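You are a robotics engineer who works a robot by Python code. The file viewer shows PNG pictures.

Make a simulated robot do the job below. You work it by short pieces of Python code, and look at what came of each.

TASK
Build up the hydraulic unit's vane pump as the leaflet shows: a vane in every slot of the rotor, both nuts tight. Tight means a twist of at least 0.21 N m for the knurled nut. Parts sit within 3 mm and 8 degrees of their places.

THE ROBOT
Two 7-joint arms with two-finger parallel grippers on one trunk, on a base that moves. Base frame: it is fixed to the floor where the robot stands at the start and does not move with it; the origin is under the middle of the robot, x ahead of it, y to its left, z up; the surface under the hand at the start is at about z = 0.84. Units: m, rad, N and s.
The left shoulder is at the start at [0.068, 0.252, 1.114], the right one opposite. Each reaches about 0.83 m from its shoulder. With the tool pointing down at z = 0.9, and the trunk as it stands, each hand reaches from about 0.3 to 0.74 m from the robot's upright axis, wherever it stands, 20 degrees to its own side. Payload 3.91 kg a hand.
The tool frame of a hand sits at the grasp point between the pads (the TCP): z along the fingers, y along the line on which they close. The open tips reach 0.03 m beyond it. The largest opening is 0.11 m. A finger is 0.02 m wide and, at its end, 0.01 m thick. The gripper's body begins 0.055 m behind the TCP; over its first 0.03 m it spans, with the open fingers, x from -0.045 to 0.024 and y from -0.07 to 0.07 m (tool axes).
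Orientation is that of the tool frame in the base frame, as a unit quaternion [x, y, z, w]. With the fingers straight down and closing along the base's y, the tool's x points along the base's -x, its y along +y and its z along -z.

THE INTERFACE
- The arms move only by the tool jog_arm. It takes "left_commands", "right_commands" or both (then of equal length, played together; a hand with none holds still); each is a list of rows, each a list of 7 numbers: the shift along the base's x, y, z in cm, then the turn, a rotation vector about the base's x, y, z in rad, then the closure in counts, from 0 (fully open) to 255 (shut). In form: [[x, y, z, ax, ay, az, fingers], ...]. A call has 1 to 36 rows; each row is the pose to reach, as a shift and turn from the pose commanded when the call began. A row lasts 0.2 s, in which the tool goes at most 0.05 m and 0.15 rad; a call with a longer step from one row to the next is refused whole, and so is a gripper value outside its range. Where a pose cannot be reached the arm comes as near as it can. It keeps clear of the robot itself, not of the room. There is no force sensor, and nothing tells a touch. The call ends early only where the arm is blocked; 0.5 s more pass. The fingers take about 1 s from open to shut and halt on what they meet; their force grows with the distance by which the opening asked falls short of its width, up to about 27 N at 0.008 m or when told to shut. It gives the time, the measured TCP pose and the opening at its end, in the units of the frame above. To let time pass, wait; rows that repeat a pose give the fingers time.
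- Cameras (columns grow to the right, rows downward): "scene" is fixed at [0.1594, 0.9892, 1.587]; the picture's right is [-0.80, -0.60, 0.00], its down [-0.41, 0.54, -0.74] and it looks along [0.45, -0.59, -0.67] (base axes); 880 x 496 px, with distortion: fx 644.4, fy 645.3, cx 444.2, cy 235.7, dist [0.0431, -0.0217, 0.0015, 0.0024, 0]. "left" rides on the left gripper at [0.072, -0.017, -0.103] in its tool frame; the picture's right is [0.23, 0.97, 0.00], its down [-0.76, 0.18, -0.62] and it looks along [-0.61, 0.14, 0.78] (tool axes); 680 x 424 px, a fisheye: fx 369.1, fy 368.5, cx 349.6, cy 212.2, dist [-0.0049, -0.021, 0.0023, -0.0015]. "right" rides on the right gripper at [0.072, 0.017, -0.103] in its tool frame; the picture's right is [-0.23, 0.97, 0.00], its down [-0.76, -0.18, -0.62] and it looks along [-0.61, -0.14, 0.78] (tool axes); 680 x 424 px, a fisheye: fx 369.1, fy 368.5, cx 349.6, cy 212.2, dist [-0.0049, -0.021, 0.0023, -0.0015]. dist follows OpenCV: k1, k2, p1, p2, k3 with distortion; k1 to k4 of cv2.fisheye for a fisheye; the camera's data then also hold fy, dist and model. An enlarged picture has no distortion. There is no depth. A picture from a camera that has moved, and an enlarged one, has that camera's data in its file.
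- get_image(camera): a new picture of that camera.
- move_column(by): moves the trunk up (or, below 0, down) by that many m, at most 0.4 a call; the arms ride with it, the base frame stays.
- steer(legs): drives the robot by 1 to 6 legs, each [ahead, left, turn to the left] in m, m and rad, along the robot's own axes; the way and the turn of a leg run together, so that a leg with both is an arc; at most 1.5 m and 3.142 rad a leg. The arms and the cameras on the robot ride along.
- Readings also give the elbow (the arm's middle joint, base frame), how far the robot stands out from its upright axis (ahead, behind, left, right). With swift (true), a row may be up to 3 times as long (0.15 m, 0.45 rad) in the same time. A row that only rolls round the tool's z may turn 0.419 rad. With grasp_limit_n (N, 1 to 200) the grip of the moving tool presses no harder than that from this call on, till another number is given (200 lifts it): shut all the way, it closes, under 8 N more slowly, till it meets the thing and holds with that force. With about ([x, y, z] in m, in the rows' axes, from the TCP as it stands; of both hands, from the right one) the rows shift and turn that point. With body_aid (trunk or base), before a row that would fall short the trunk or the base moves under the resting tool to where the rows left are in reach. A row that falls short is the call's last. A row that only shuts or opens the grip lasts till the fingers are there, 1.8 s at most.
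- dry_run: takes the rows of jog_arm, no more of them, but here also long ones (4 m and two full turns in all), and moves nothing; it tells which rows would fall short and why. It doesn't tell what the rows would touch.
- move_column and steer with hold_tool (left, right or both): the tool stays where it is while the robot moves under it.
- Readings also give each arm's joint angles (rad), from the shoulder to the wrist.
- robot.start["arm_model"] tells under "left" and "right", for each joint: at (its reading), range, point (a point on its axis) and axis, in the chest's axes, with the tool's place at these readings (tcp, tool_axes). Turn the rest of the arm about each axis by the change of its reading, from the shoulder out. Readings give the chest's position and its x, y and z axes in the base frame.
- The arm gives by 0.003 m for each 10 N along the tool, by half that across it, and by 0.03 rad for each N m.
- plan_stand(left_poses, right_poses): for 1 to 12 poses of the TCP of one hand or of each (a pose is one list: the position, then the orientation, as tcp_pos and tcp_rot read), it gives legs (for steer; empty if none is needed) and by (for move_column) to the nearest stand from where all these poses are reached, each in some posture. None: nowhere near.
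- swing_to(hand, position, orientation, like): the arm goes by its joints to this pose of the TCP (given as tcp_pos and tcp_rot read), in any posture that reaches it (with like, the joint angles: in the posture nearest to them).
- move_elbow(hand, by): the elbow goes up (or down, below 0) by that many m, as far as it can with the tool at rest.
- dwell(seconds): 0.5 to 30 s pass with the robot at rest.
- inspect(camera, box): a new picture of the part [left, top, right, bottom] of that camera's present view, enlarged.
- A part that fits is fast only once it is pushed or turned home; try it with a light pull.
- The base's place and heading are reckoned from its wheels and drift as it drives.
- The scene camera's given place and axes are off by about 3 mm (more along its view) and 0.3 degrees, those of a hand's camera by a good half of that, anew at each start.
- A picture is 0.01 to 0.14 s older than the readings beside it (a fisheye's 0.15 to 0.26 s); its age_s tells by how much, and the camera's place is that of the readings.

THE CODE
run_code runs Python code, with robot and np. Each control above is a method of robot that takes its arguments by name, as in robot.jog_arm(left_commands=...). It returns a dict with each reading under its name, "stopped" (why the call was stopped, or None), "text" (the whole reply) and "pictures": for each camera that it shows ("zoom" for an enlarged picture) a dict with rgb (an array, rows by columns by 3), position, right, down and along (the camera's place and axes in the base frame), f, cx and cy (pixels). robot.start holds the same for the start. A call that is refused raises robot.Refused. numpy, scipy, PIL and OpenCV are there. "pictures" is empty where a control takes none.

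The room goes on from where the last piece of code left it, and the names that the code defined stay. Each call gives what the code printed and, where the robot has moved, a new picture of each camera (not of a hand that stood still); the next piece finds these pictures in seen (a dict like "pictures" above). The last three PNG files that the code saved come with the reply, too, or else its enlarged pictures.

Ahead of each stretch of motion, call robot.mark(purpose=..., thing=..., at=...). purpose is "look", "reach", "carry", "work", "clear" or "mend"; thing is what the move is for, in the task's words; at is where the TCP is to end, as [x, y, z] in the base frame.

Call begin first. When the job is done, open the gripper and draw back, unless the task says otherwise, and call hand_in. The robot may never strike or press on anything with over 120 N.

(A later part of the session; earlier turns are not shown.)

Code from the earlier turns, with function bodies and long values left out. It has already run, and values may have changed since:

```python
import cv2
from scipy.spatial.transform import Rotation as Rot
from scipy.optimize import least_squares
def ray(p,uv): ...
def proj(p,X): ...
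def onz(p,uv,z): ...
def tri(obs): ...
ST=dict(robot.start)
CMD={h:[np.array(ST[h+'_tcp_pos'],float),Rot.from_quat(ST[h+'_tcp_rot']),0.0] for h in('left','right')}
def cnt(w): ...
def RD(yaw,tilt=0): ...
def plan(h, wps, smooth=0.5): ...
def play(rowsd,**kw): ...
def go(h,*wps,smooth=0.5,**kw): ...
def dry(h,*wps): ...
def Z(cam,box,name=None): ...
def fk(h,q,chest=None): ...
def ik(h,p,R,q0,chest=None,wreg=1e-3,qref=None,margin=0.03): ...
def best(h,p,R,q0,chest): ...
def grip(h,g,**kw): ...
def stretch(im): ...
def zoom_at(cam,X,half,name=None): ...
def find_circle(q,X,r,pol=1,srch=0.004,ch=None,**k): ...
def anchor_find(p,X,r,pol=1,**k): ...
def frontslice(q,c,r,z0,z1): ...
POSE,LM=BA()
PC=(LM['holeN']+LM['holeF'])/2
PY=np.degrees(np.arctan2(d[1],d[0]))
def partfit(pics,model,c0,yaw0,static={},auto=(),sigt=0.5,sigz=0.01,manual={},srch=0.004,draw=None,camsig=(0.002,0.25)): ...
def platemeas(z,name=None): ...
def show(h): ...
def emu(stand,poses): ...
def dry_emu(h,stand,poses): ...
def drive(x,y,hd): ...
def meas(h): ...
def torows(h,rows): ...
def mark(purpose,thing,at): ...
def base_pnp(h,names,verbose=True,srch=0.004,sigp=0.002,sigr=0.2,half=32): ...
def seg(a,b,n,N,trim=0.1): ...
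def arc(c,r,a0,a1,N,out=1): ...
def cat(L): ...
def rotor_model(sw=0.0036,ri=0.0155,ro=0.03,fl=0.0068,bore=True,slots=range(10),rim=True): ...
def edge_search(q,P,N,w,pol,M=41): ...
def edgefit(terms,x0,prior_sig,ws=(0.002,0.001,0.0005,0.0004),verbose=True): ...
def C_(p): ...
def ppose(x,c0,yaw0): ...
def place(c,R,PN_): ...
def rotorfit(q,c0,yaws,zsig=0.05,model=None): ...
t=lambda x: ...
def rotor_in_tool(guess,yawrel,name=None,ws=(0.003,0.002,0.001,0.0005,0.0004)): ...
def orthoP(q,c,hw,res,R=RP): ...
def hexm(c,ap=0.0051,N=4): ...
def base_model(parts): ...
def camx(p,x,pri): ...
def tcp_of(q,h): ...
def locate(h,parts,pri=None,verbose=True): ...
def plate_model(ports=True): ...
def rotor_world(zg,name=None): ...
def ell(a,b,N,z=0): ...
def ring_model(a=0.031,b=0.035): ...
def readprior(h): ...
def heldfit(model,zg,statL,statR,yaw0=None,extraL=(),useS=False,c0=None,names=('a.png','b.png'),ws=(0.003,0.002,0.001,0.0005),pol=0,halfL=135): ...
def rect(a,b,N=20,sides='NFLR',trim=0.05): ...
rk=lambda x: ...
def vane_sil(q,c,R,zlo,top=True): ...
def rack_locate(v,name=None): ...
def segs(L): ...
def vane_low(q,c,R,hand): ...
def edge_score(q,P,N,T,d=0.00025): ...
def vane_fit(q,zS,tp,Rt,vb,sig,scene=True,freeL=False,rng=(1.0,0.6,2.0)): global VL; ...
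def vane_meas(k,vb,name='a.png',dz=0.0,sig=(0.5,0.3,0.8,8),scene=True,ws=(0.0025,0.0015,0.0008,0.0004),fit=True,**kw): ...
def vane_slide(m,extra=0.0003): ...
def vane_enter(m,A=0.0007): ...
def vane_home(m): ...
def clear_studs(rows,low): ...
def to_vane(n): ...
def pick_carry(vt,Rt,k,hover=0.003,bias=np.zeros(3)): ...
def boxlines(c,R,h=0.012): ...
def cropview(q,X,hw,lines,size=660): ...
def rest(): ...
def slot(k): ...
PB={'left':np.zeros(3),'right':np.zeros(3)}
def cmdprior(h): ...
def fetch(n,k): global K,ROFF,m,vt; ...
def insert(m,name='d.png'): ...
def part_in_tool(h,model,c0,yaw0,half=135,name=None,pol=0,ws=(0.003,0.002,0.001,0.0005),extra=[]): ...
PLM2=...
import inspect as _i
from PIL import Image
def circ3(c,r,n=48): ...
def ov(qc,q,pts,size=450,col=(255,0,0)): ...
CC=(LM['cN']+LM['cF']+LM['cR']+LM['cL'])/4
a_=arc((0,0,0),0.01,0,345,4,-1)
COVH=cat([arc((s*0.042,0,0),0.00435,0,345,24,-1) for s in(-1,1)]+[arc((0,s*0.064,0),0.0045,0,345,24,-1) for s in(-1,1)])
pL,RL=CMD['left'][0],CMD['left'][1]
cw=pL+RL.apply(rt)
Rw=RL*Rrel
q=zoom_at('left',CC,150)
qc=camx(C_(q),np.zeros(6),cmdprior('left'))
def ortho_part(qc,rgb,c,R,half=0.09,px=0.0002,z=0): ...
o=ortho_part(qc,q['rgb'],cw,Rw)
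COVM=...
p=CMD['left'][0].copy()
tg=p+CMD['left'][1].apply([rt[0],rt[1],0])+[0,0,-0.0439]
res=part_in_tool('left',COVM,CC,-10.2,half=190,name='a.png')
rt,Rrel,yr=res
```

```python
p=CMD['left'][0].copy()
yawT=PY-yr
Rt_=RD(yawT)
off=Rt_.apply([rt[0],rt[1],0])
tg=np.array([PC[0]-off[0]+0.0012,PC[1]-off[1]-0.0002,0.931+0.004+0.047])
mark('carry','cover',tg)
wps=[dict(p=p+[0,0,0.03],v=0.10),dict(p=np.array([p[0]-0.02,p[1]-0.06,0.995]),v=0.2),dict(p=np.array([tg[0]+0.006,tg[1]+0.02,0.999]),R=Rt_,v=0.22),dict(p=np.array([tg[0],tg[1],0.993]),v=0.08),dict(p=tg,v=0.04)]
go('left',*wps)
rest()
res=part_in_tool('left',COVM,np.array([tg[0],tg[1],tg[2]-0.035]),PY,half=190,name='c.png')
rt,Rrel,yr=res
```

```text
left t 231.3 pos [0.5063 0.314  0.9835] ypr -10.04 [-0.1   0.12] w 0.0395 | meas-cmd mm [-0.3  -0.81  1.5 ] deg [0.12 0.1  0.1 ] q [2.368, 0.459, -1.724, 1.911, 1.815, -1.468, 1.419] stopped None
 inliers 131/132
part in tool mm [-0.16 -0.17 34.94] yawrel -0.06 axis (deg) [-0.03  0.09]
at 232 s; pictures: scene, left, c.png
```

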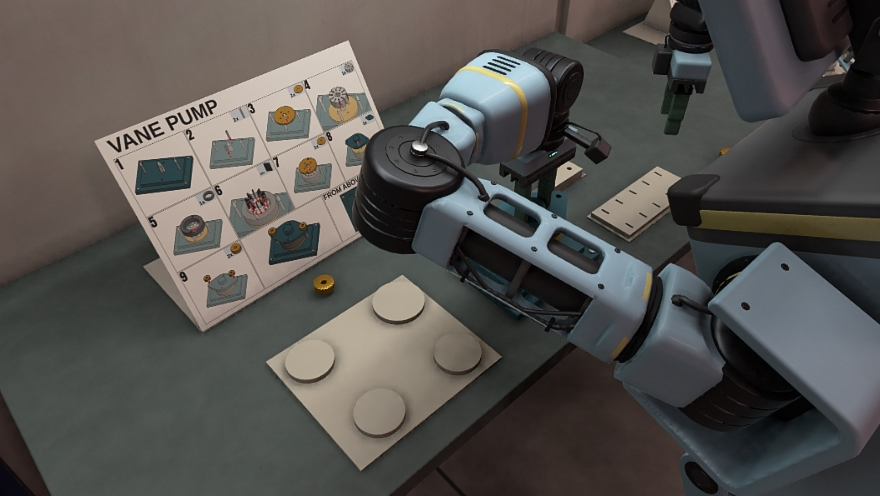

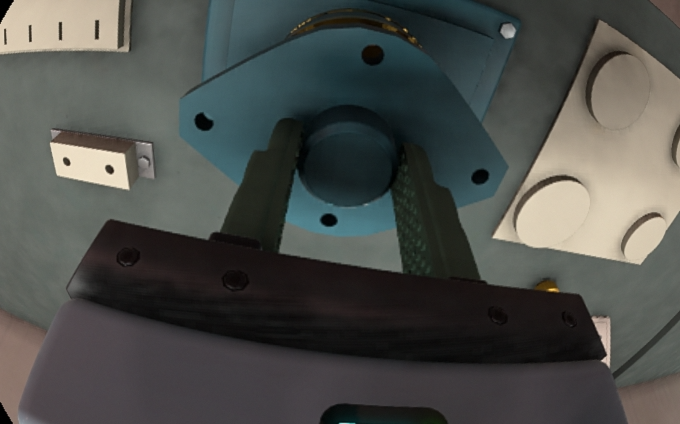

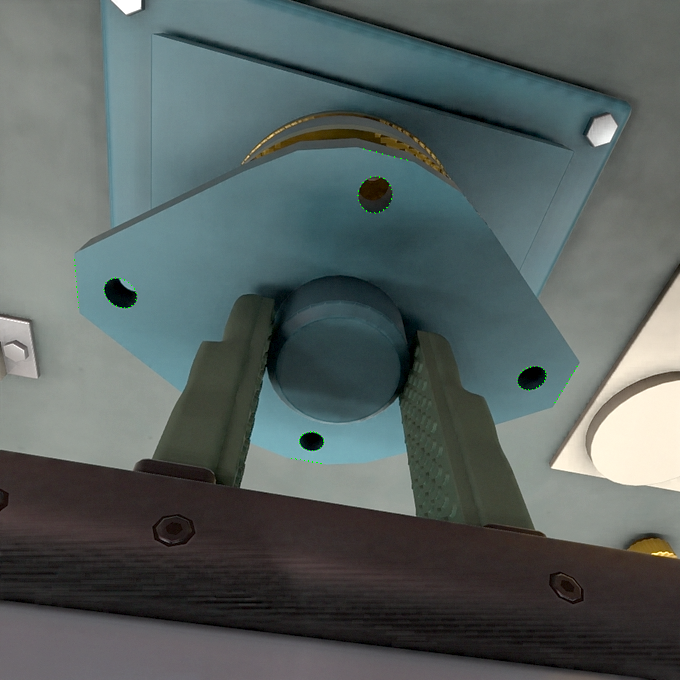

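```python
zg=CMD['left'][0][2]-0.035-PC[2]
out=heldfit(COVM,zg,['boltNL','boltNR','edgeN','edgeL','edgeR'],None,PY,halfL=190)
PB['right']=np.zeros(3)
q=zoom_at('right',PC+[0,0,0.04],90,'b.png')
Z('scene',[470,170,600,290],'c.png')
```

```text
inliers 8/24 7/24 13/20 12/20 131/132
part-PC [ 1.   -0.58 77.57] dyaw 0.32 axis [0.1  0.17] camL [-0.1 -0.7  0.  -1.   0.8  5.7] camR [0. 0. 0. 0. 0. 0.]
at 232 s; pictures: a.png, b.png, c.png
```

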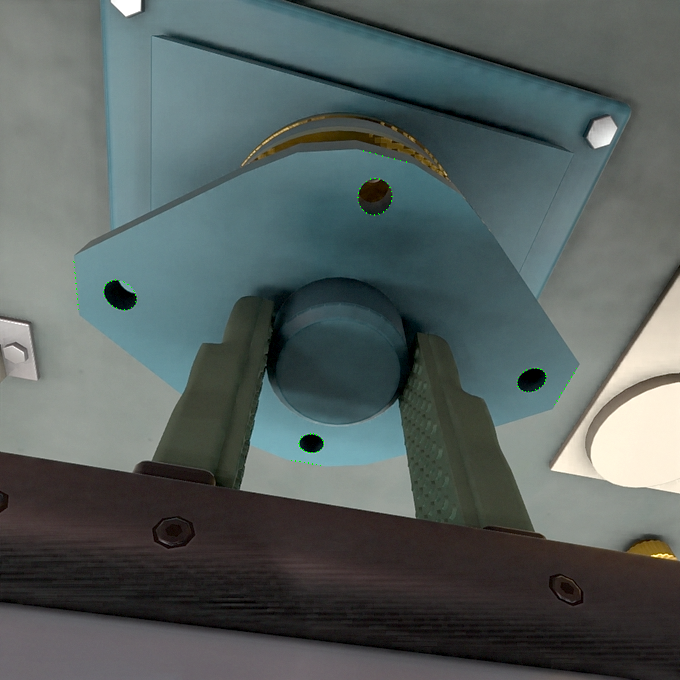

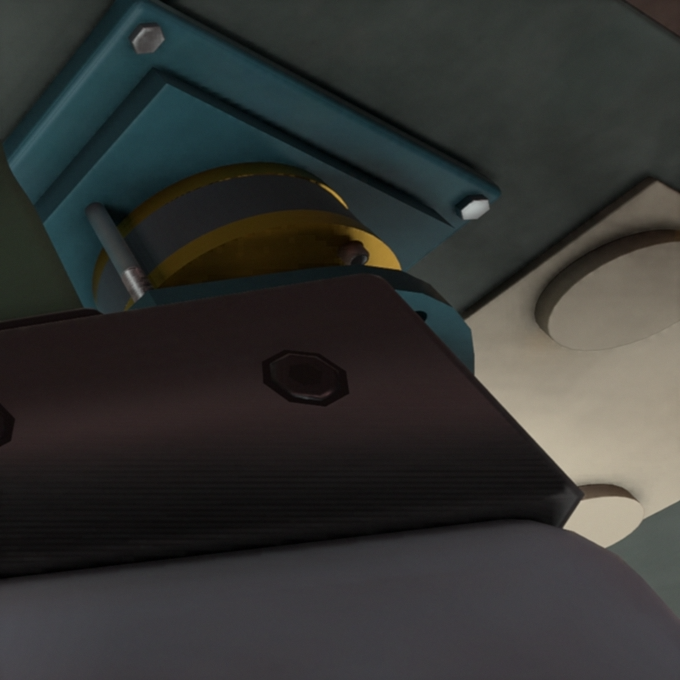

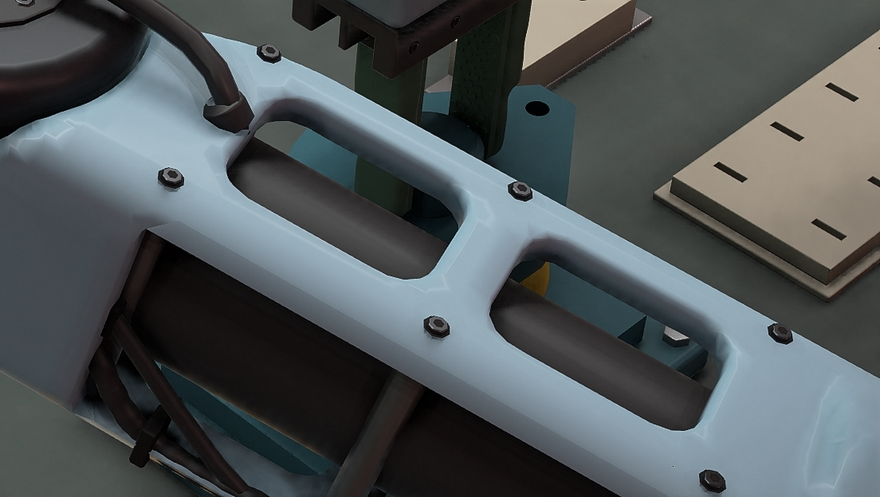

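```python
pri=cmdprior('left')
xc=np.array([-0.1,-0.7,0.,-1.,0.8,5.7])
ims=[]
def bm(parts):
    m=base_model(parts); return m[0]
tests=[(LM['boltNL'],30,bm(['boltNL','edgeN','edgeL'])),(LM['cornNR'],30,bm(['boltNR','edgeN','edgeR'])),(LM['studR'],25,np.r_[circ3(LM['studR'],0.003),circ3(LM['studR']-[0,0,0.001],0.004)]),
       ((LM['blkNL']+LM['blkFR'])/2,55,np.array([LM[k] for k in['blkNL','blkFL','blkNR','blkFR']]))]
for X,half,pts in tests:
    try:
        q=zoom_at('left',X,half)
    except Exception as e:
        print(e); ims.append(np.zeros((450,450,3),np.uint8)); continue
    q2=dict(q); q2['rgb']=stretch(q['rgb'])
    qc=camx(C_(q),xc,pri)
    ims.append(ov(qc,q2,pts))
Image.fromarray(np.vstack([np.hstack(ims[:2]),np.hstack(ims[2:])])).save('a.png')
```

```text
at 232 s; pictures: a.png
```

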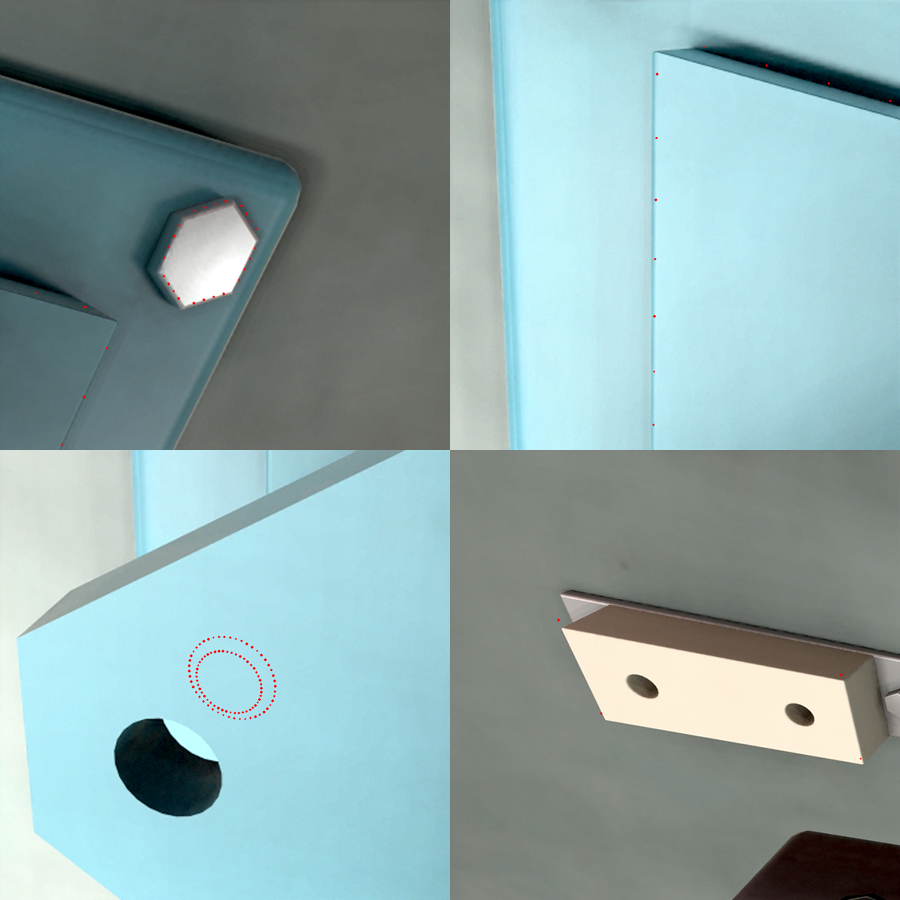

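```python
qs4=[zoom_at('left',X,half) for X,half,_ in tests]
s_=680/450
clicks=[(0,LM['cornNL'],(117,321),1),(0,LM['boltNL'],(208.5,254.5),1),(1,LM['cornNR'],(203,52),1),
        (3,LM['blkNR'],(112,178),.25),(3,LM['blkNL'],(395,231),.25),(3,LM['blkFL'],(412,314),.25),(3,LM['blkFR'],(155,270),.25)]
print(qs4[0]['rgb'].shape)
def resid(x):
    r=[]
    for i,X,uv,w in clicks:
        qc=camx(C_(qs4[i]),x,pri)
        d=np.linalg.norm(X-qc['position'])
        r+=list((proj(qc,X)[0]-np.array(uv)*s_)/qc['f']*d*1000*w/0.15)
    return np.r_[r,x/np.array([2,2,2,3,3,5])]
sol=least_squares(resid,np.zeros(6)); print(sol.x, np.round(sol.fun,1))
xc=sol.x
def statfit(h,parts,x0,pri,ws=(0.0006,0.0004,0.0003),extra=[],sig=(2,2,2,3,3,5)):
    terms=[]
    for nm in parts:
        P_,N_=base_model([nm])[:2]
        try: q=C_(zoom_at(h,P_.mean(0),110 if nm.startswith('edge') else 32))
        except robot.Refused: print('skip',nm); continue
        T_=np.cross([0,0,1.],N_)
        terms.append(lambda x,q=q,P_=P_,N_=N_,T_=T_:(camx(q,x,pri),P_,N_,T_,0))
    for P_,N_,half in extra:
        q=C_(zoom_at(h,P_.mean(0),half)); T_=np.cross([0,0,1.],N_)
        terms.append(lambda x,q=q,P_=P_,N_=N_,T_=T_:(camx(q,x,pri),P_,N_,T_,0))
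    return edgefit(terms,np.array(x0,float),np.array(sig,float),ws=ws)
print(len(base_model(['edgeN'])))
xs=statfit('left',['boltNL','edgeN','edgeL','edgeR'],xc,pri)
print(xs)
def partworld(h,x,pri,rt,Rrel):
    q=C_(zoom_at(h,CMD[h][0],50)); qc=camx(q,x,pri)
    tp_,Rt=tcp_of(qc,h)
    c=tp_+Rt.apply(rt); R=Rt*Rrel
    return c,R
for x in (xc,xs):
    c,R=partworld('left',x,pri,rt,Rrel)
    print(np.round((c-PC)*1000,2), np.round(R.as_euler('zyx',degrees=True)-[PY,0,0],2))
```

```text
(680, 680, 3)
[-1.059   0.0873 -0.4291 -1.1879  0.8099 -0.299 ] [-0.1  1.3 -0.  -1.3  0.3  0.   0.2 -0.1 -1.6 -0.1  0.6 -0.  -0.1  0.2 -0.5  0.  -0.2 -0.4  0.3 -0.1]
3
 inliers 12/24 21/24 13/20 10/20
[-1.3518 -0.2192 -0.0661 -1.0224 -0.1329  0.4011]
[ 0.08 -0.31 77.1 ] [-0.01  0.09 -0.15]
[-0.08 -0.54 77.54] [ 0.03  0.04 -0.14]
at 232 s; pictures: 817_zoom.png, 818_zoom.png, 819_zoom.png
```

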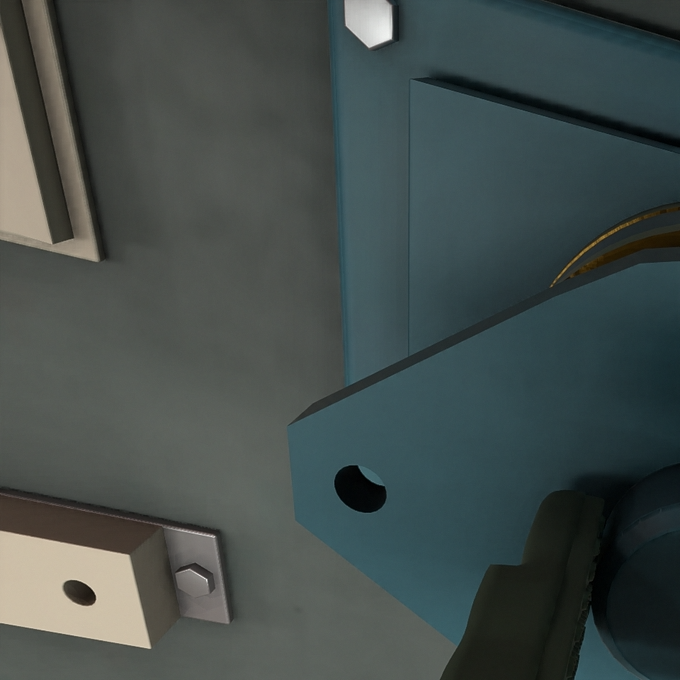

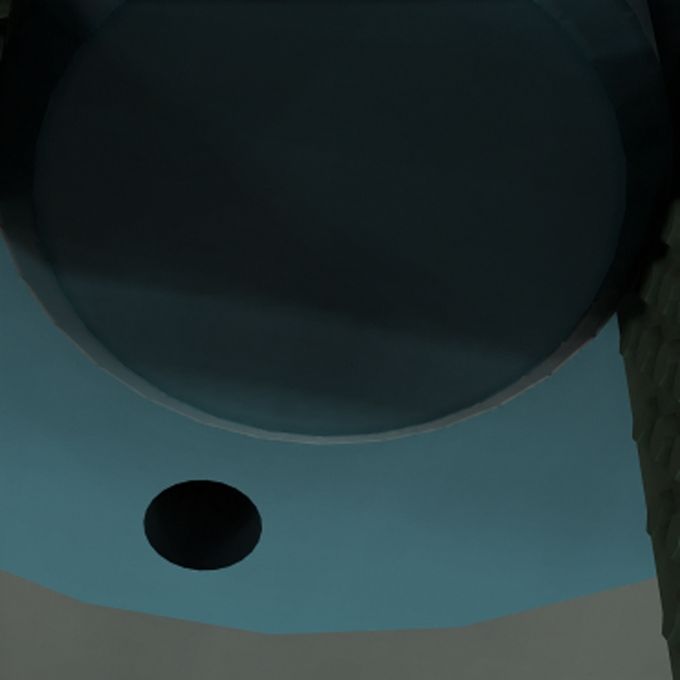

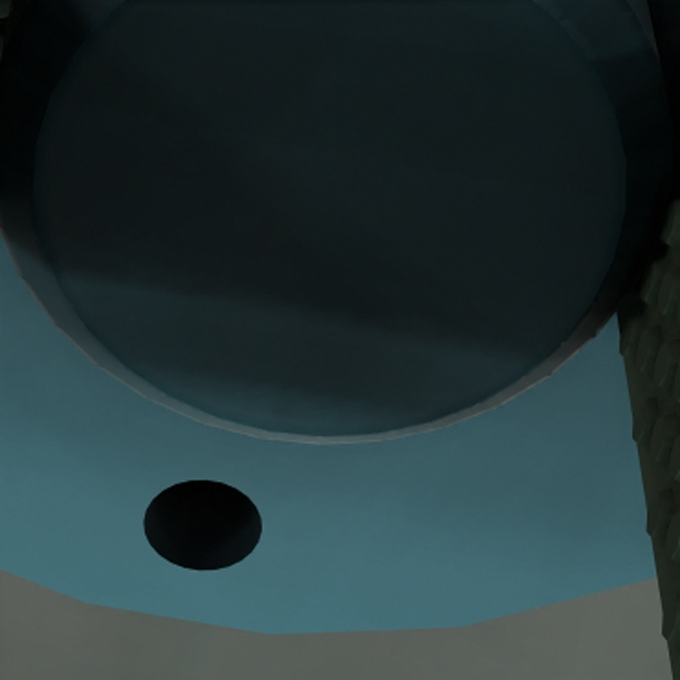

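```python
p=CMD['left'][0].copy()
p2=p+[0,0.0004,-0.0085]
mark('carry','cover',p2+[0,0,-0.017])
go('left',dict(p=p+[0,0.0004,-0.002],t=0.2),dict(p=p2,t=0.6))
rest()
pri=cmdprior('left')
xs=statfit('left',['boltNL','edgeN','edgeL','edgeR'],xs,pri,ws=(0.001,0.0006,0.0004,0.0003))
res=part_in_tool('left',COVM,CMD['left'][0]-[0,0,0.035],PY,half=190,name='c.png')
rt,Rrel,yr=res
c,R=partworld('left',xs,pri,rt,Rrel)
print(np.round(xs,1),np.round((c-PC)*1000,2), np.round(R.as_euler('zyx',degrees=True)-[PY,0,0],2))
a=zoom_at('left',LM['studR']+[0,0,0.005],25); b=zoom_at('left',LM['studL']+[0,0,0.005],25)
Image.fromarray(np.hstack([stretch(a['rgb']),stretch(b['rgb'])])).resize((900,450)).save('a.png')
```

```text
left t 233.3 pos [0.5067 0.3148 0.9749] ypr -10.04 [-0.1   0.12] w 0.0395 | meas-cmd mm [ 0.11 -0.31  1.4 ] deg [0.12 0.1  0.1 ] q [2.353, 0.461, -1.733, 1.916, 1.798, -1.457, 1.421] stopped None
 inliers 11/24 19/24 10/20 12/20
 inliers 132/132
part in tool mm [-0.14 -0.17 34.99] yawrel -0.08 axis (deg) [-0.02  0.08]
[-0.9  0.1 -0.3 -0.1 -0.5  0.5] [ 0.37  0.32 68.8 ] [ 0.02  0.   -0.08]
at 234 s; pictures: scene, left, c.png, a.png
```

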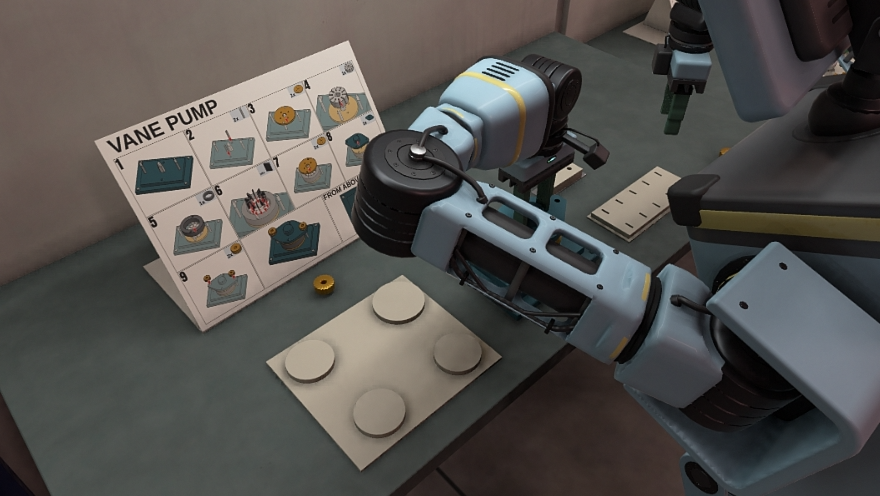

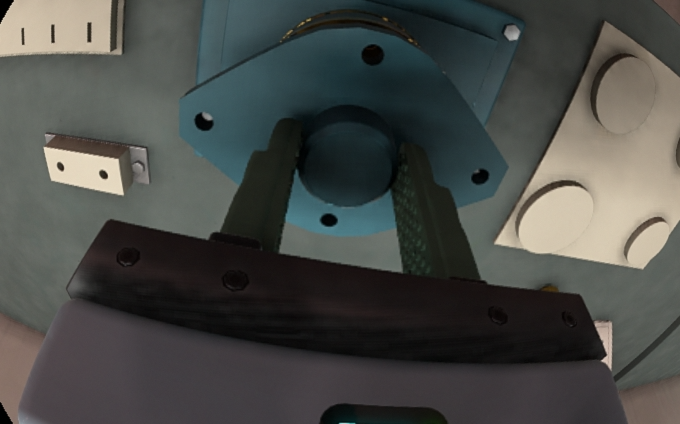

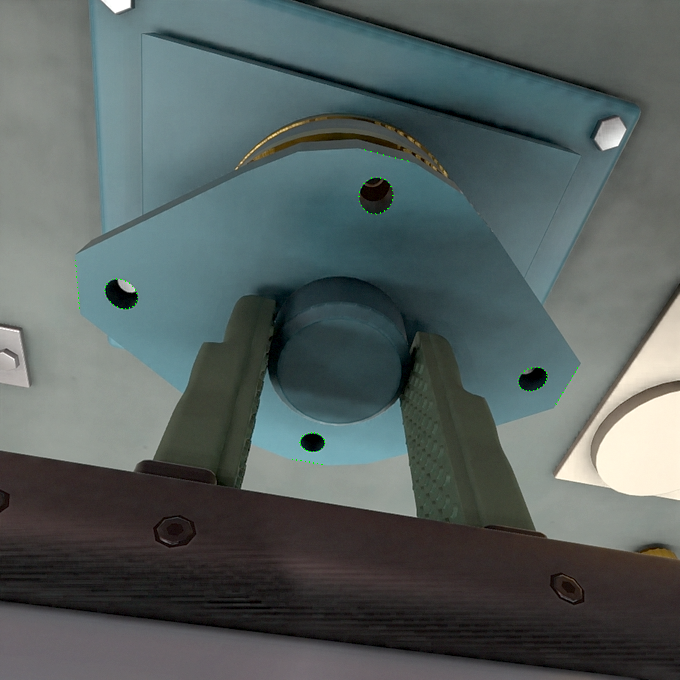

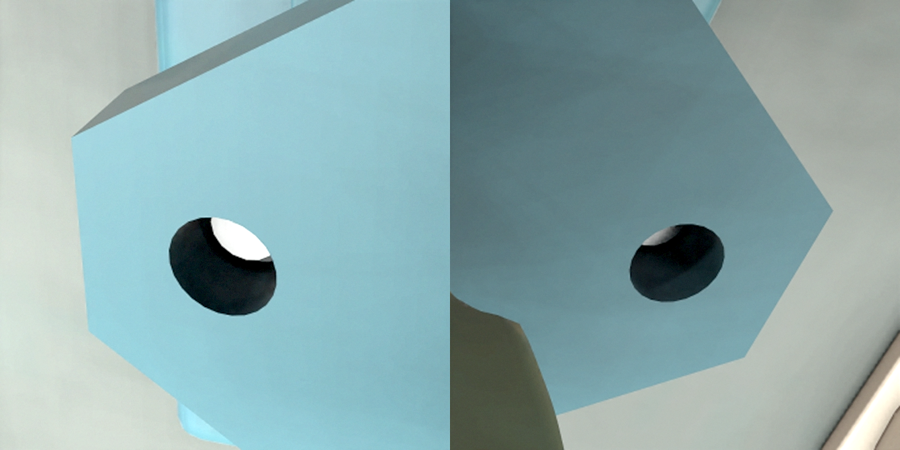

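```python
p=CMD['left'][0].copy()
go('left',dict(p=p+[-0.0001,-0.0002,-0.0105],t=0.6),dict(p=p+[-0.0001,-0.0002,-0.0188],t=0.8))
rest()
pri=cmdprior('left')
xs=statfit('left',['boltNL','edgeN','edgeL','edgeR'],xs+[0,0,2,0,0,0],pri,ws=(0.001,0.0006,0.0004,0.0003))
res=part_in_tool('left',COVM,CMD['left'][0]-[0,0,0.035],PY,half=190,name='c.png')
rt,Rrel,yr=res
c,R=partworld('left',xs,pri,rt,Rrel)
print(np.round(xs,1),np.round((c-PC)*1000,2), np.round(R.as_euler('zyx',degrees=True)-[PY,0,0],2))
a=zoom_at('left',LM['studR'],25); b=zoom_at('left',LM['studL'],25)
Image.fromarray(np.hstack([stretch(a['rgb']),stretch(b['rgb'])])).resize((900,450)).save('a.png')
q=zoom_at('right',PC+[0,0,0.03],70,'b.png')
```

```text
left t 235.9 pos [0.5076 0.3152 0.9572] ypr -10.04 [-0.11  0.01] w 0.0395 | meas-cmd mm [1.11 0.29 2.5 ] deg [0.01 0.11 0.1 ] q [2.323, 0.461, -1.749, 1.922, 1.761, -1.435, 1.428] stopped None
 inliers 12/24 18/24 11/20 12/20
 inliers 123/132
part in tool mm [-0.19 -0.19 35.02] yawrel -0.25 axis (deg) [ 0.04 -0.03]
[-0.8 -0.7  1.8  2.4 -0.2 -0.4] [ 0.41 -0.41 52.  ] [-0.21 -0.06  0.16]
at 236 s; pictures: scene, left, c.png, a.png, b.png
```

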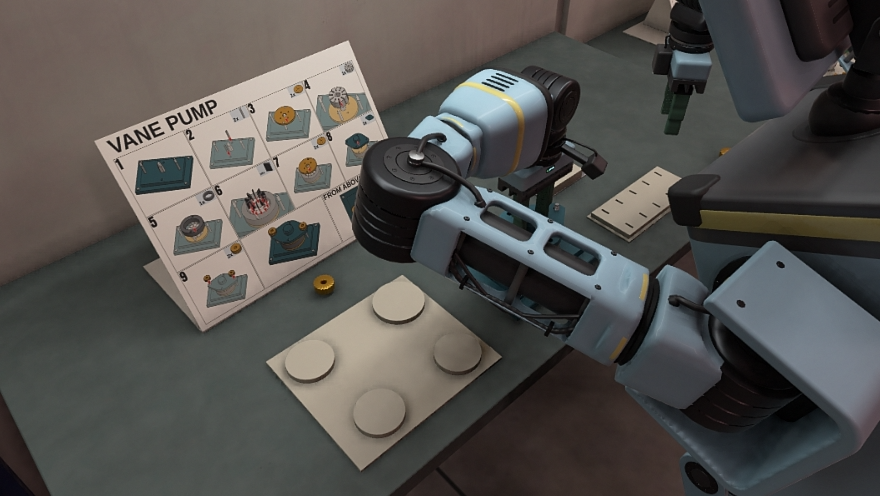

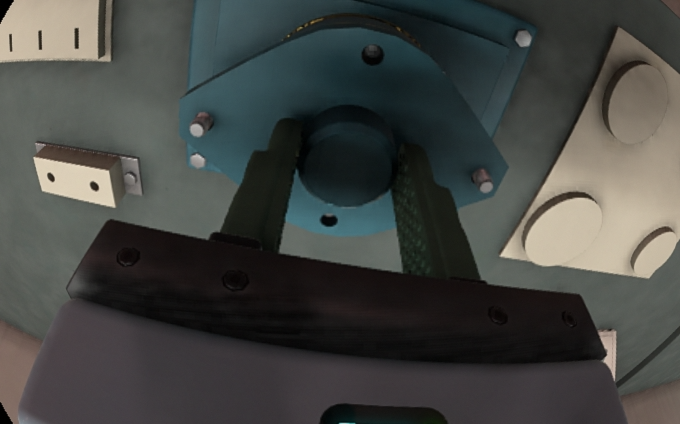

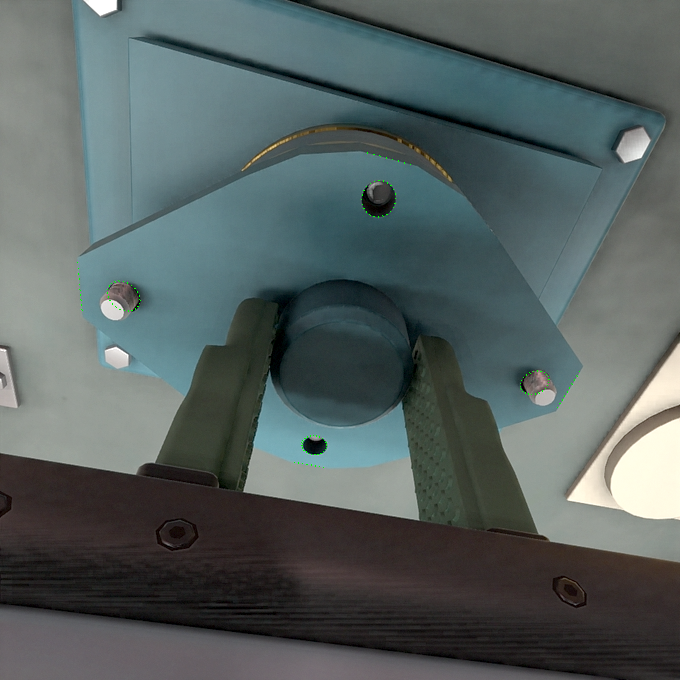

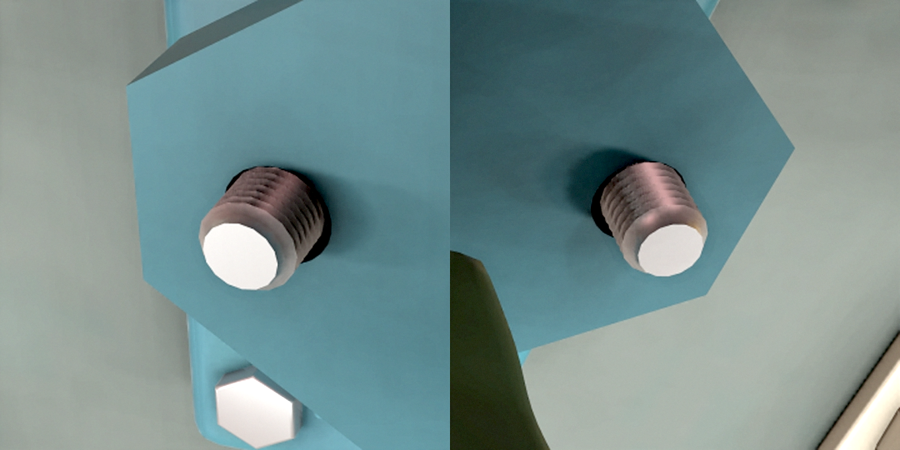

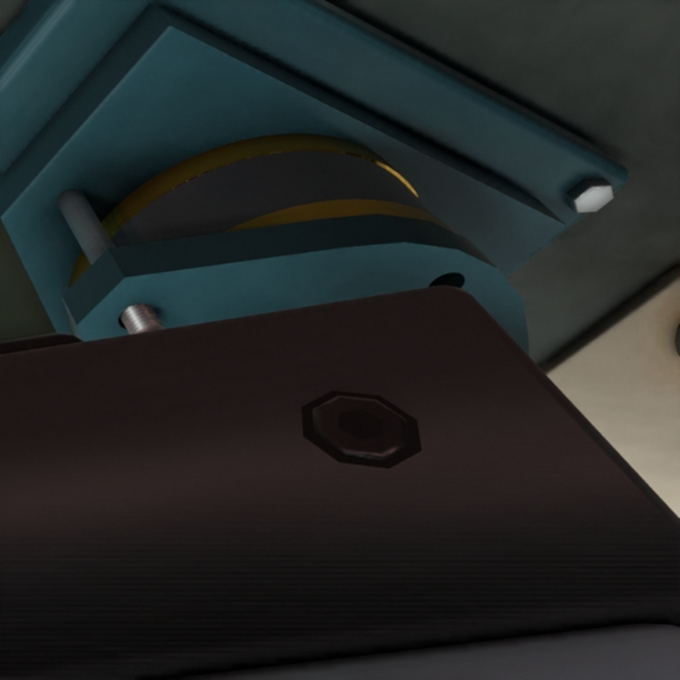

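```python
ps=C_(robot.get_image(camera='scene')['pictures']['scene'])
b0=onz(ps,(203,331),0.839); b1=onz(ps,(414,204),0.839)
b0=np.ravel(b0); b1=np.ravel(b1); print(b0,b1)
e=(b1-b0)/np.linalg.norm(b1-b0); n=np.cross([0,0,1.],e)
def rs(x):
    up=x[0]*(np.cos(x[1])*np.array([0,0,1.])+np.sin(x[1])*n)
    return np.r_[proj(ps,b0+up)[0]-[96,140],proj(ps,b1+up)[0]-[348,41]]
s=least_squares(rs,[0.25,0.3]); print(s.x,s.fun,n)
N1=np.array([0.727,0.55,0.854])
print('dist nut to leaflet foot',(b0-N1)@n)
q=zoom_at('scene',N1,22,'a.png')
print(q['rgb'].shape)
```

```text
[0.8127 0.7173 0.839 ] [0.7498 0.3014 0.839 ]
[0.3024 0.5213] [-0.4485  0.3731  0.1878 -0.2168] [ 0.9888 -0.1496  0.    ]
dist nut to leaflet foot 0.05969201501440835
(497, 880, 3)
at 236 s; pictures: a.png
```

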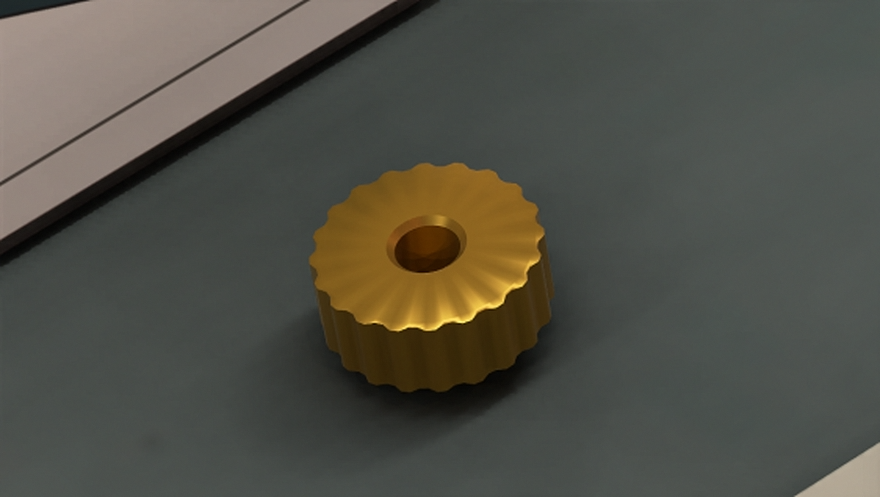

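```python
qc=C_(q)
def rs(x):
    c=np.array([x[0],x[1],0.839+x[2]]); r=x[3]
    top=proj(qc,circ3(c,r,360)); bot=proj(qc,circ3(c-[0,0,x[2]],r,360))
    return [top[:,0].min()-309,top[:,0].max()-546,top[:,1].min()-162,top[:,1].max()-331,bot[:,1].max()-392]
s=least_squares(rs,[0.727,0.55,0.014,0.016],x_scale=1e-3); print(s.x,s.fun)
N1=np.array([s.x[0],s.x[1],0.839+s.x[2]])
d=np.linalg.norm(N1-qc['position']); print('chamfer dia',(467-387)/qc['f']*d,'bore',(460-395)/qc['f']*d)
N2=np.array([0.347,-0.167,N1[2]])
try:
    q2=zoom_at('scene',N2,25,'a.png')
except Exception as e: print(e)
for yw in (30,60,80):
    print(yw); 
    dry_emu('left',dict(p=CMD['left'][0]+[0,0,0.04]),dict(p=N1+[0,0,0.06],R=RD(yw)),dict(p=N1+[0,0,0.02]))
```

```text
[0.7323 0.5468 0.0122 0.0162] [ 0.401  -0.4023 -0.5644  0.5512 -0.    ]
chamfer dia 0.011322633313936552 bore 0.009199639567573449
30
Traceback (most recent call last):
  File "code129", line 16, in <module>
    dry_emu('left',dict(p=CMD['left'][0]+[0,0,0.04]),dict(p=N1+[0,0,0.06],R=RD(yw)),dict(p=N1+[0,0,0.02]))
    ~~~~~~~^^^^^^^^^^^^^^^^^^^^^^^^^^^^^^^^^^^^^^^^^^^^^^^^^^^^^^^^^^^^^^^^^^^^^^^^^^^^^^^^^^^^^^^^^^^^^^^
TypeError: dry_emu() takes 3 positional arguments but 4 were given
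at 236 s; pictures: a.png
```

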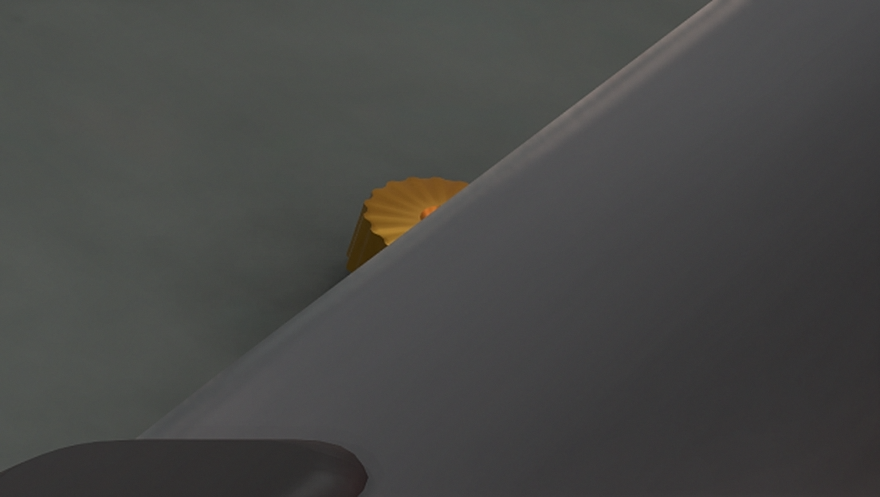

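```python
N2=np.ravel(onz(C_(q2),(436,213),N1[2])); print(N2)
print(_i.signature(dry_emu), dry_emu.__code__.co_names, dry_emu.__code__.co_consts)
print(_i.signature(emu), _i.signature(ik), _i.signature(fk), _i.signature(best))
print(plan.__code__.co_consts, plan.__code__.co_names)
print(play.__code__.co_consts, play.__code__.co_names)
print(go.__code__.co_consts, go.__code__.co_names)
print(ST['left'].keys())
```

```text
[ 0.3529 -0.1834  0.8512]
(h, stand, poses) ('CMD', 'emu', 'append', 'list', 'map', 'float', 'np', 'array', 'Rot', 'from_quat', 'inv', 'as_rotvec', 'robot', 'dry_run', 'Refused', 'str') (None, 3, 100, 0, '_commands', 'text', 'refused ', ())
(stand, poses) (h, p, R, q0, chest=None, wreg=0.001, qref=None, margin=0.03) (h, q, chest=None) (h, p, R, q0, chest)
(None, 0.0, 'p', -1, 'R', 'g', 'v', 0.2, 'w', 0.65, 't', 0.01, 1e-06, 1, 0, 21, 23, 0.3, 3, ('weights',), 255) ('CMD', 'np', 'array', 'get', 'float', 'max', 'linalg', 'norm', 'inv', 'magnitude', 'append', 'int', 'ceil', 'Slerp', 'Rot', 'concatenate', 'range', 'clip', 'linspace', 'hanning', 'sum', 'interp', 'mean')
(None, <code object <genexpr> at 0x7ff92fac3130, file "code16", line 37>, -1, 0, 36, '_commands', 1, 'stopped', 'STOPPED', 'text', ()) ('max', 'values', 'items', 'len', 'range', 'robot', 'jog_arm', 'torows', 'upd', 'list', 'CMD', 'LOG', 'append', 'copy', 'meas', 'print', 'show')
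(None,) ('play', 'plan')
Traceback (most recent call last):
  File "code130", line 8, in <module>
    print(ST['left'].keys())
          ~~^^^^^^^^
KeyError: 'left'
at 236 s; pictures: none, as the robot has not moved
```

```python
print([k for k in ST.keys()])
SL=LM['studL'].copy(); SR=LM['studR'].copy()
print(dry('left',dict(p=CMD['left'][0]+[0,0,0.04]),dict(p=N1+[0,0,0.065],R=RD(60)),dict(p=N1+[0,0,0.02])))
print(dry('right',dict(p=N2+[0,0,0.065],R=RD(15)),dict(p=N2+[0,0,0.02])))
```

```text
['stopped', 'text', 't', 'left_tcp_pos', 'left_tcp_rot', 'left_gripper_width', 'left_joint angles', 'left_elbow', 'right_tcp_pos', 'right_tcp_rot', 'right_gripper_width', 'right_joint angles', 'right_elbow', 'trunk travel left (down, up)', 'robot x, y, heading', 'stands out', 'chest position', 'chest axes', 'pictures', 'arm_model', "left joints allow a turn about the tool's z of", "right joints allow a turn about the tool's z of"]
every row is in reach
None
every row is in reach
None
at 236 s; pictures: scene
```

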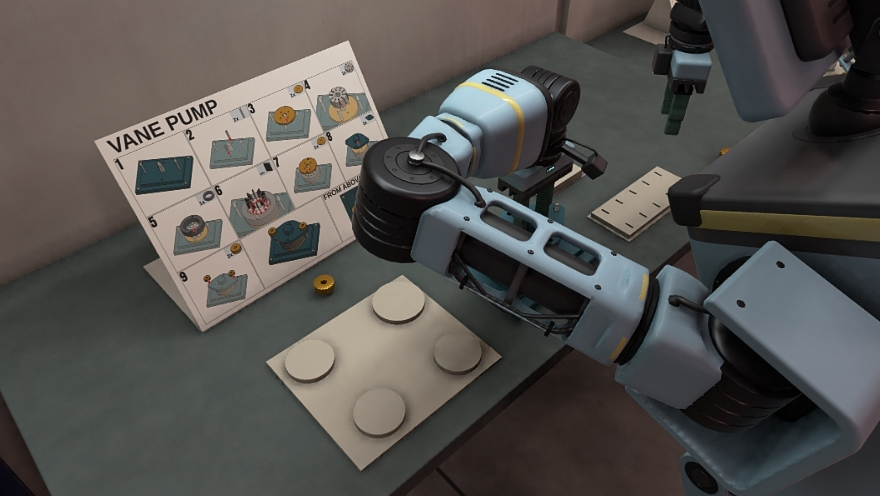

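```python
p=CMD['left'][0].copy()
mark('clear','cover',p+[0,0,0.03])
play({'left':[[p+[0,0,0.001],CMD['left'][1],cnt(0.046)],[p+[0,0,0.002],CMD['left'][1],cnt(0.050)],[p+[0,0,0.003],CMD['left'][1],cnt(0.050)]]})
hov=np.array([N1[0],N1[1],0.8736+0.032])
mark('reach','knurled nut',hov)
go('left',dict(p=p+[0,0,0.033],v=0.10),
   dict(p=p+[0.05,0.05,0.035],R=RD(0),v=0.2),
   dict(p=hov+[-0.015,-0.015,0.035],R=RD(38),v=0.22),
   dict(p=hov,R=RD(42),v=0.1))
rest()
q=zoom_at('left',N1,45,'a.png')
```

```text
left t 237.4 pos [0.5075 0.3141 0.958 ] ypr -10.04 [0. 0.] w 0.0506 | meas-cmd mm [ 1.   -0.81  0.3 ] deg [0.  0.  0.1] q [2.323, 0.461, -1.747, 1.923, 1.763, -1.436, 1.429] stopped None
left t 240.7 pos [0.733  0.5459 0.9065] ypr 41.92 [-0.08  0.21] w 0.0506 | meas-cmd mm [ 0.71 -0.87  0.9 ] deg [ 0.21  0.08 -0.08] q [2.194, 0.71, -1.857, 1.187, 1.733, -1.419, 1.356] stopped None
at 241 s; pictures: scene, left, a.png
```

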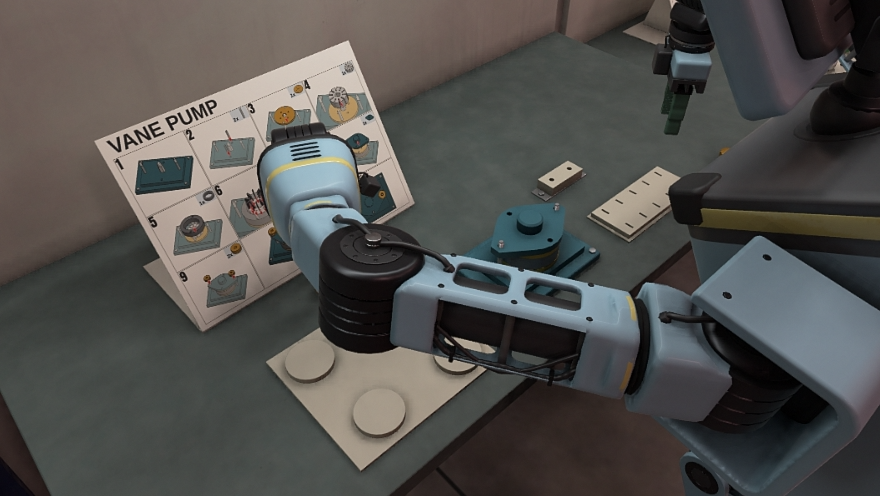

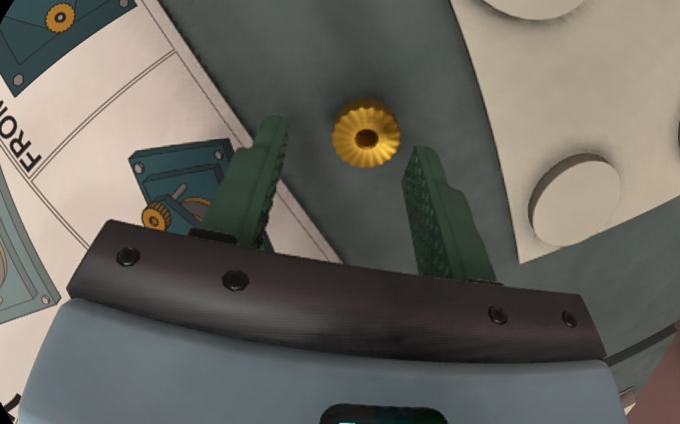

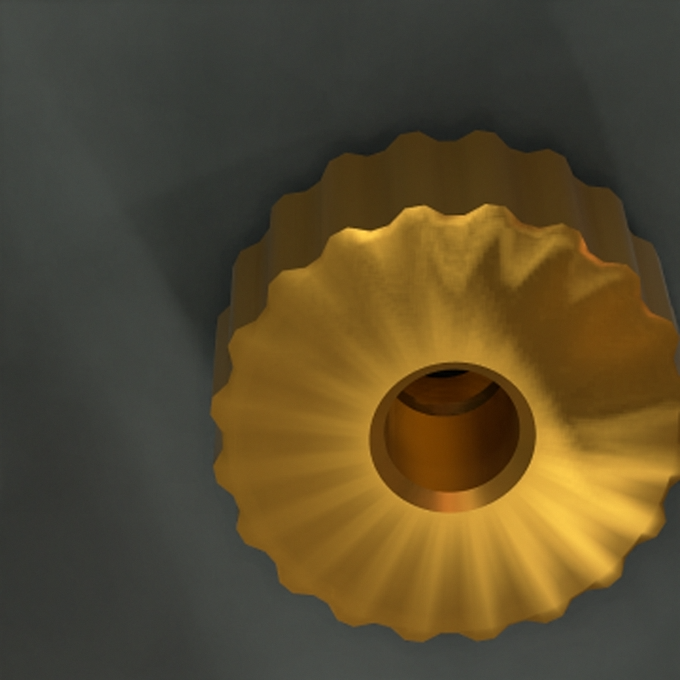

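```python
qL1=zoom_at('left',N1+[-0.005,0.004,0.007],45,'a.png')
qc=camx(C_(qL1),np.zeros(6),cmdprior('left'))
qL0=camx(C_(q),np.zeros(6),cmdprior('left'))
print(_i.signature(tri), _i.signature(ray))
oL=qL0['position']; dL=np.ravel(ray(qL0,(453,437)))[-3:]
oS=np.array(ps['position']); dS=N1-oS; dS/=np.linalg.norm(dS)
dL=dL/np.linalg.norm(dL)
t=np.linalg.lstsq(np.c_[dL,-dS],oS-oL,rcond=None)[0]
print(oL+t[0]*dL,oS+t[1]*dS)
```

```text
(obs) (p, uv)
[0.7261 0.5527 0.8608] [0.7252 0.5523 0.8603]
at 241 s; pictures: a.png
```

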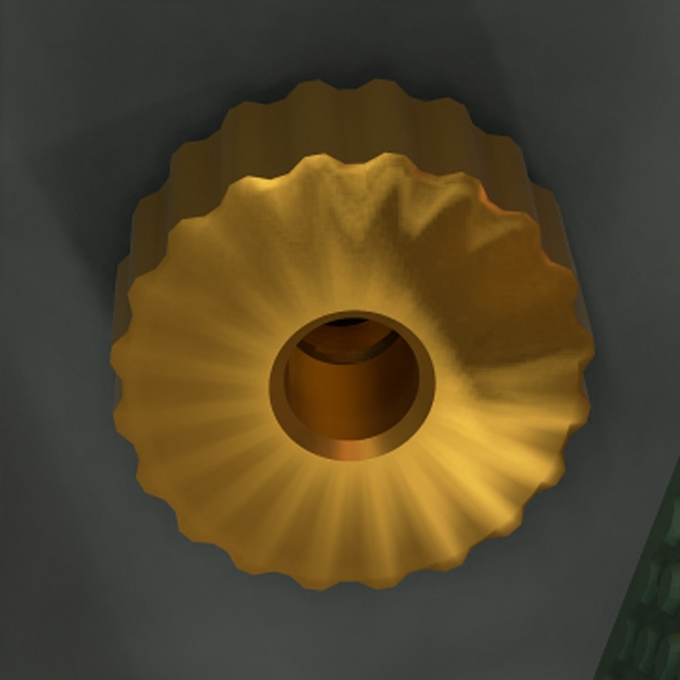

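```python
zt=0.8605
cen=np.ravel(onz(qc,(353,385),zt)); print('centre',cen)
for uv in [(110,360),(596,354),(322,153),(392,153),(318,590),(385,588),(269,383),(436,383),(353,310),(353,460)]:
    X=np.ravel(onz(qc,uv,zt)); print(uv,np.round(np.linalg.norm(X-cen)*1000,2))
def depth_at(uv,r,far):
    zs=np.linspace(zt+0.003,zt-0.03,661)
    rr=np.array([np.linalg.norm(np.ravel(onz(qc,uv,z))[:2]-cen[:2]) for z in zs])
    i=np.where(np.diff(np.sign(rr-r))!=0)[0]
    return np.round((zt-zs[i])*1000,1)
print('head',depth_at((318,79),0.016,0),depth_at((385,79),0.016,0))
for uv in [(352,439),(350,363),(350,356),(348,326)]:
    print(uv,depth_at(uv,0.0045,1),depth_at(uv,0.0055,1))
print('cam',qc['position'])
```

```text
centre [0.7262 0.5528 0.8605]
(110, 360) 15.91
(596, 354) 15.82
(322, 153) 15.89
(392, 153) 15.83
(318, 590) 15.74
(385, 588) 15.69
(269, 383) 5.49
(436, 383) 5.41
(353, 310) 5.29
(353, 460) 5.51
head [11.9] [11.8]
(352, 439) [1.] [2.9]
(350, 363) [12.] [14.]
(350, 356) [13.1] [15.1]
(348, 326) [-0.7 17.8] [-2.7 19.8]
cam [0.6886 0.4848 1.0106]
at 241 s; pictures: none, as the robot has not moved
```

```python
def polar(qc,rgb,c,R,r0=0.0135,r1=0.0175,nr=161,na=1440):
    a=np.linspace(0,2*np.pi,na,endpoint=False); r=np.linspace(r0,r1,nr)
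    A,Rr_=np.meshgrid(a,r)
    P_=c+R.apply(np.c_[(Rr_*np.cos(A)).ravel(),(Rr_*np.sin(A)).ravel(),np.zeros(A.size)])
    uv=proj(qc,P_).reshape(nr,na,2).astype(np.float32)
    return cv2.remap(rgb,uv[...,0],uv[...,1],cv2.INTER_CUBIC)
cen=np.ravel(onz(qc,(353,385),0.859))
po=polar(qc,qL1['rgb'],cen,Rot.identity())
Image.fromarray(stretch(np.vstack([po[:,:720],po[:,720:]]))).resize((1440,644)).save('a.png')
```

```text
at 241 s; pictures: a.png
```

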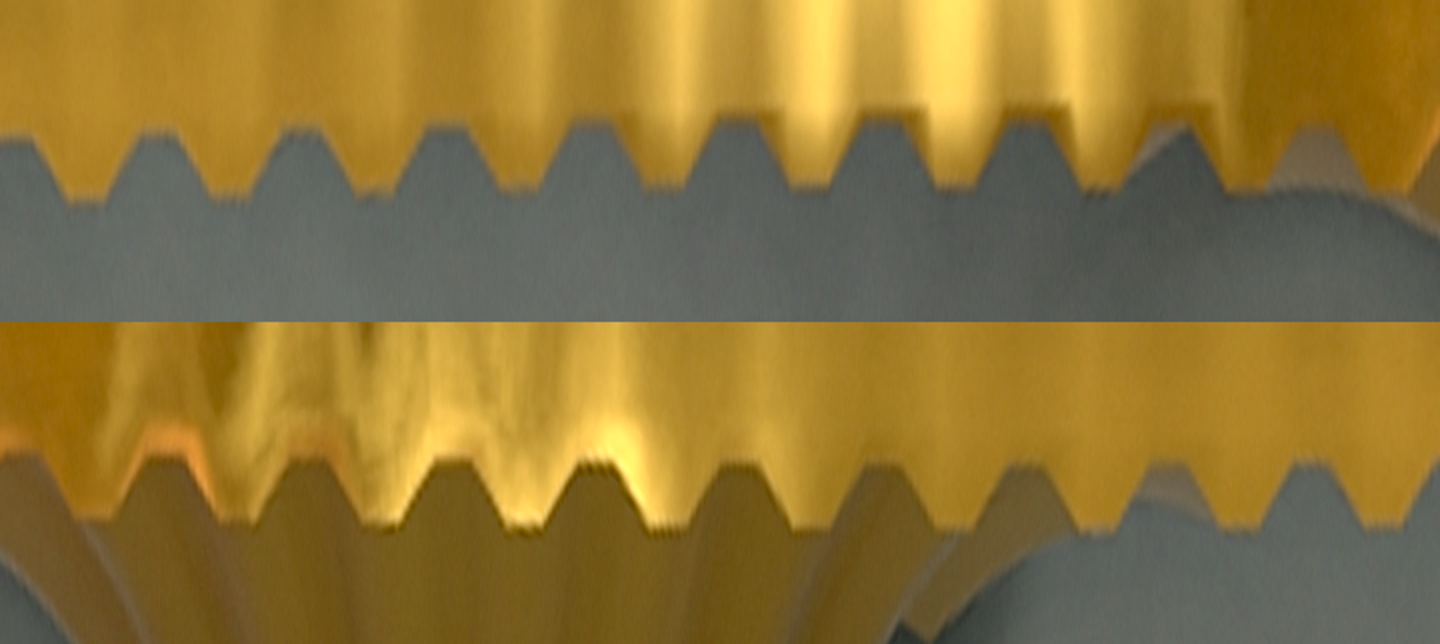

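```python
def nut_model():
    P_=[];N_=[]
    V_=[]
    for k in range(20):
        for da,r in((-2.25,0.016),(2.25,0.016),(6.75,0.0152),(11.25,0.0152)):
            a=np.radians(18*k+da); V_.append([r*np.cos(a),r*np.sin(a),0])
    V_=np.array(V_)
    for i in range(80):
        a,b=V_[i],V_[(i+1)%80]; t=(b-a)/np.linalg.norm(b-a)
        P_.append((a+b)/2); N_.append([t[1],-t[0],0])
    return cat([(np.array(P_),np.array(N_)),arc((0,0,0),0.0055,0,345,24,-1)])
NUTM=nut_model()
def nut_phase(qc,rgb,c,R=Rot.identity()):
    po=polar(qc,rgb,c,R,0.0154,0.0158,5,1440).astype(float)
    s=(po[...,0]-po[...,2]).mean(0)
    a=np.linspace(0,2*np.pi,1440,endpoint=False)
    return np.degrees(np.angle((s*np.exp(20j*a)).sum()))/20
def nut_tool(h,c0,name='a.png',half=50):
    q=zoom_at(h,c0,half); qc=camx(C_(q),np.zeros(6),cmdprior(h))
    # coarse centre from the bore's chamfer
    ph=nut_phase(qc,q['rgb'],c0)
    return part_in_tool(h,NUTM,c0,ph,half=half,name=name,ws=(0.0008,0.0005,0.0003,0.0002))
print(nut_phase(qc,qL1['rgb'],cen))
res=nut_tool('left',cen)
rt,Rrel,yr=res
print(CMD['left'][0]+CMD['left'][1].apply(rt))
```

```text
-6.935945688750505
 inliers 87/104
part in tool mm [-0.3   8.77 46.82] yawrel -48.95 axis (deg) [-0.11  0.28]
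[0.7267 0.5535 0.8588]
at 241 s; pictures: a.png
```

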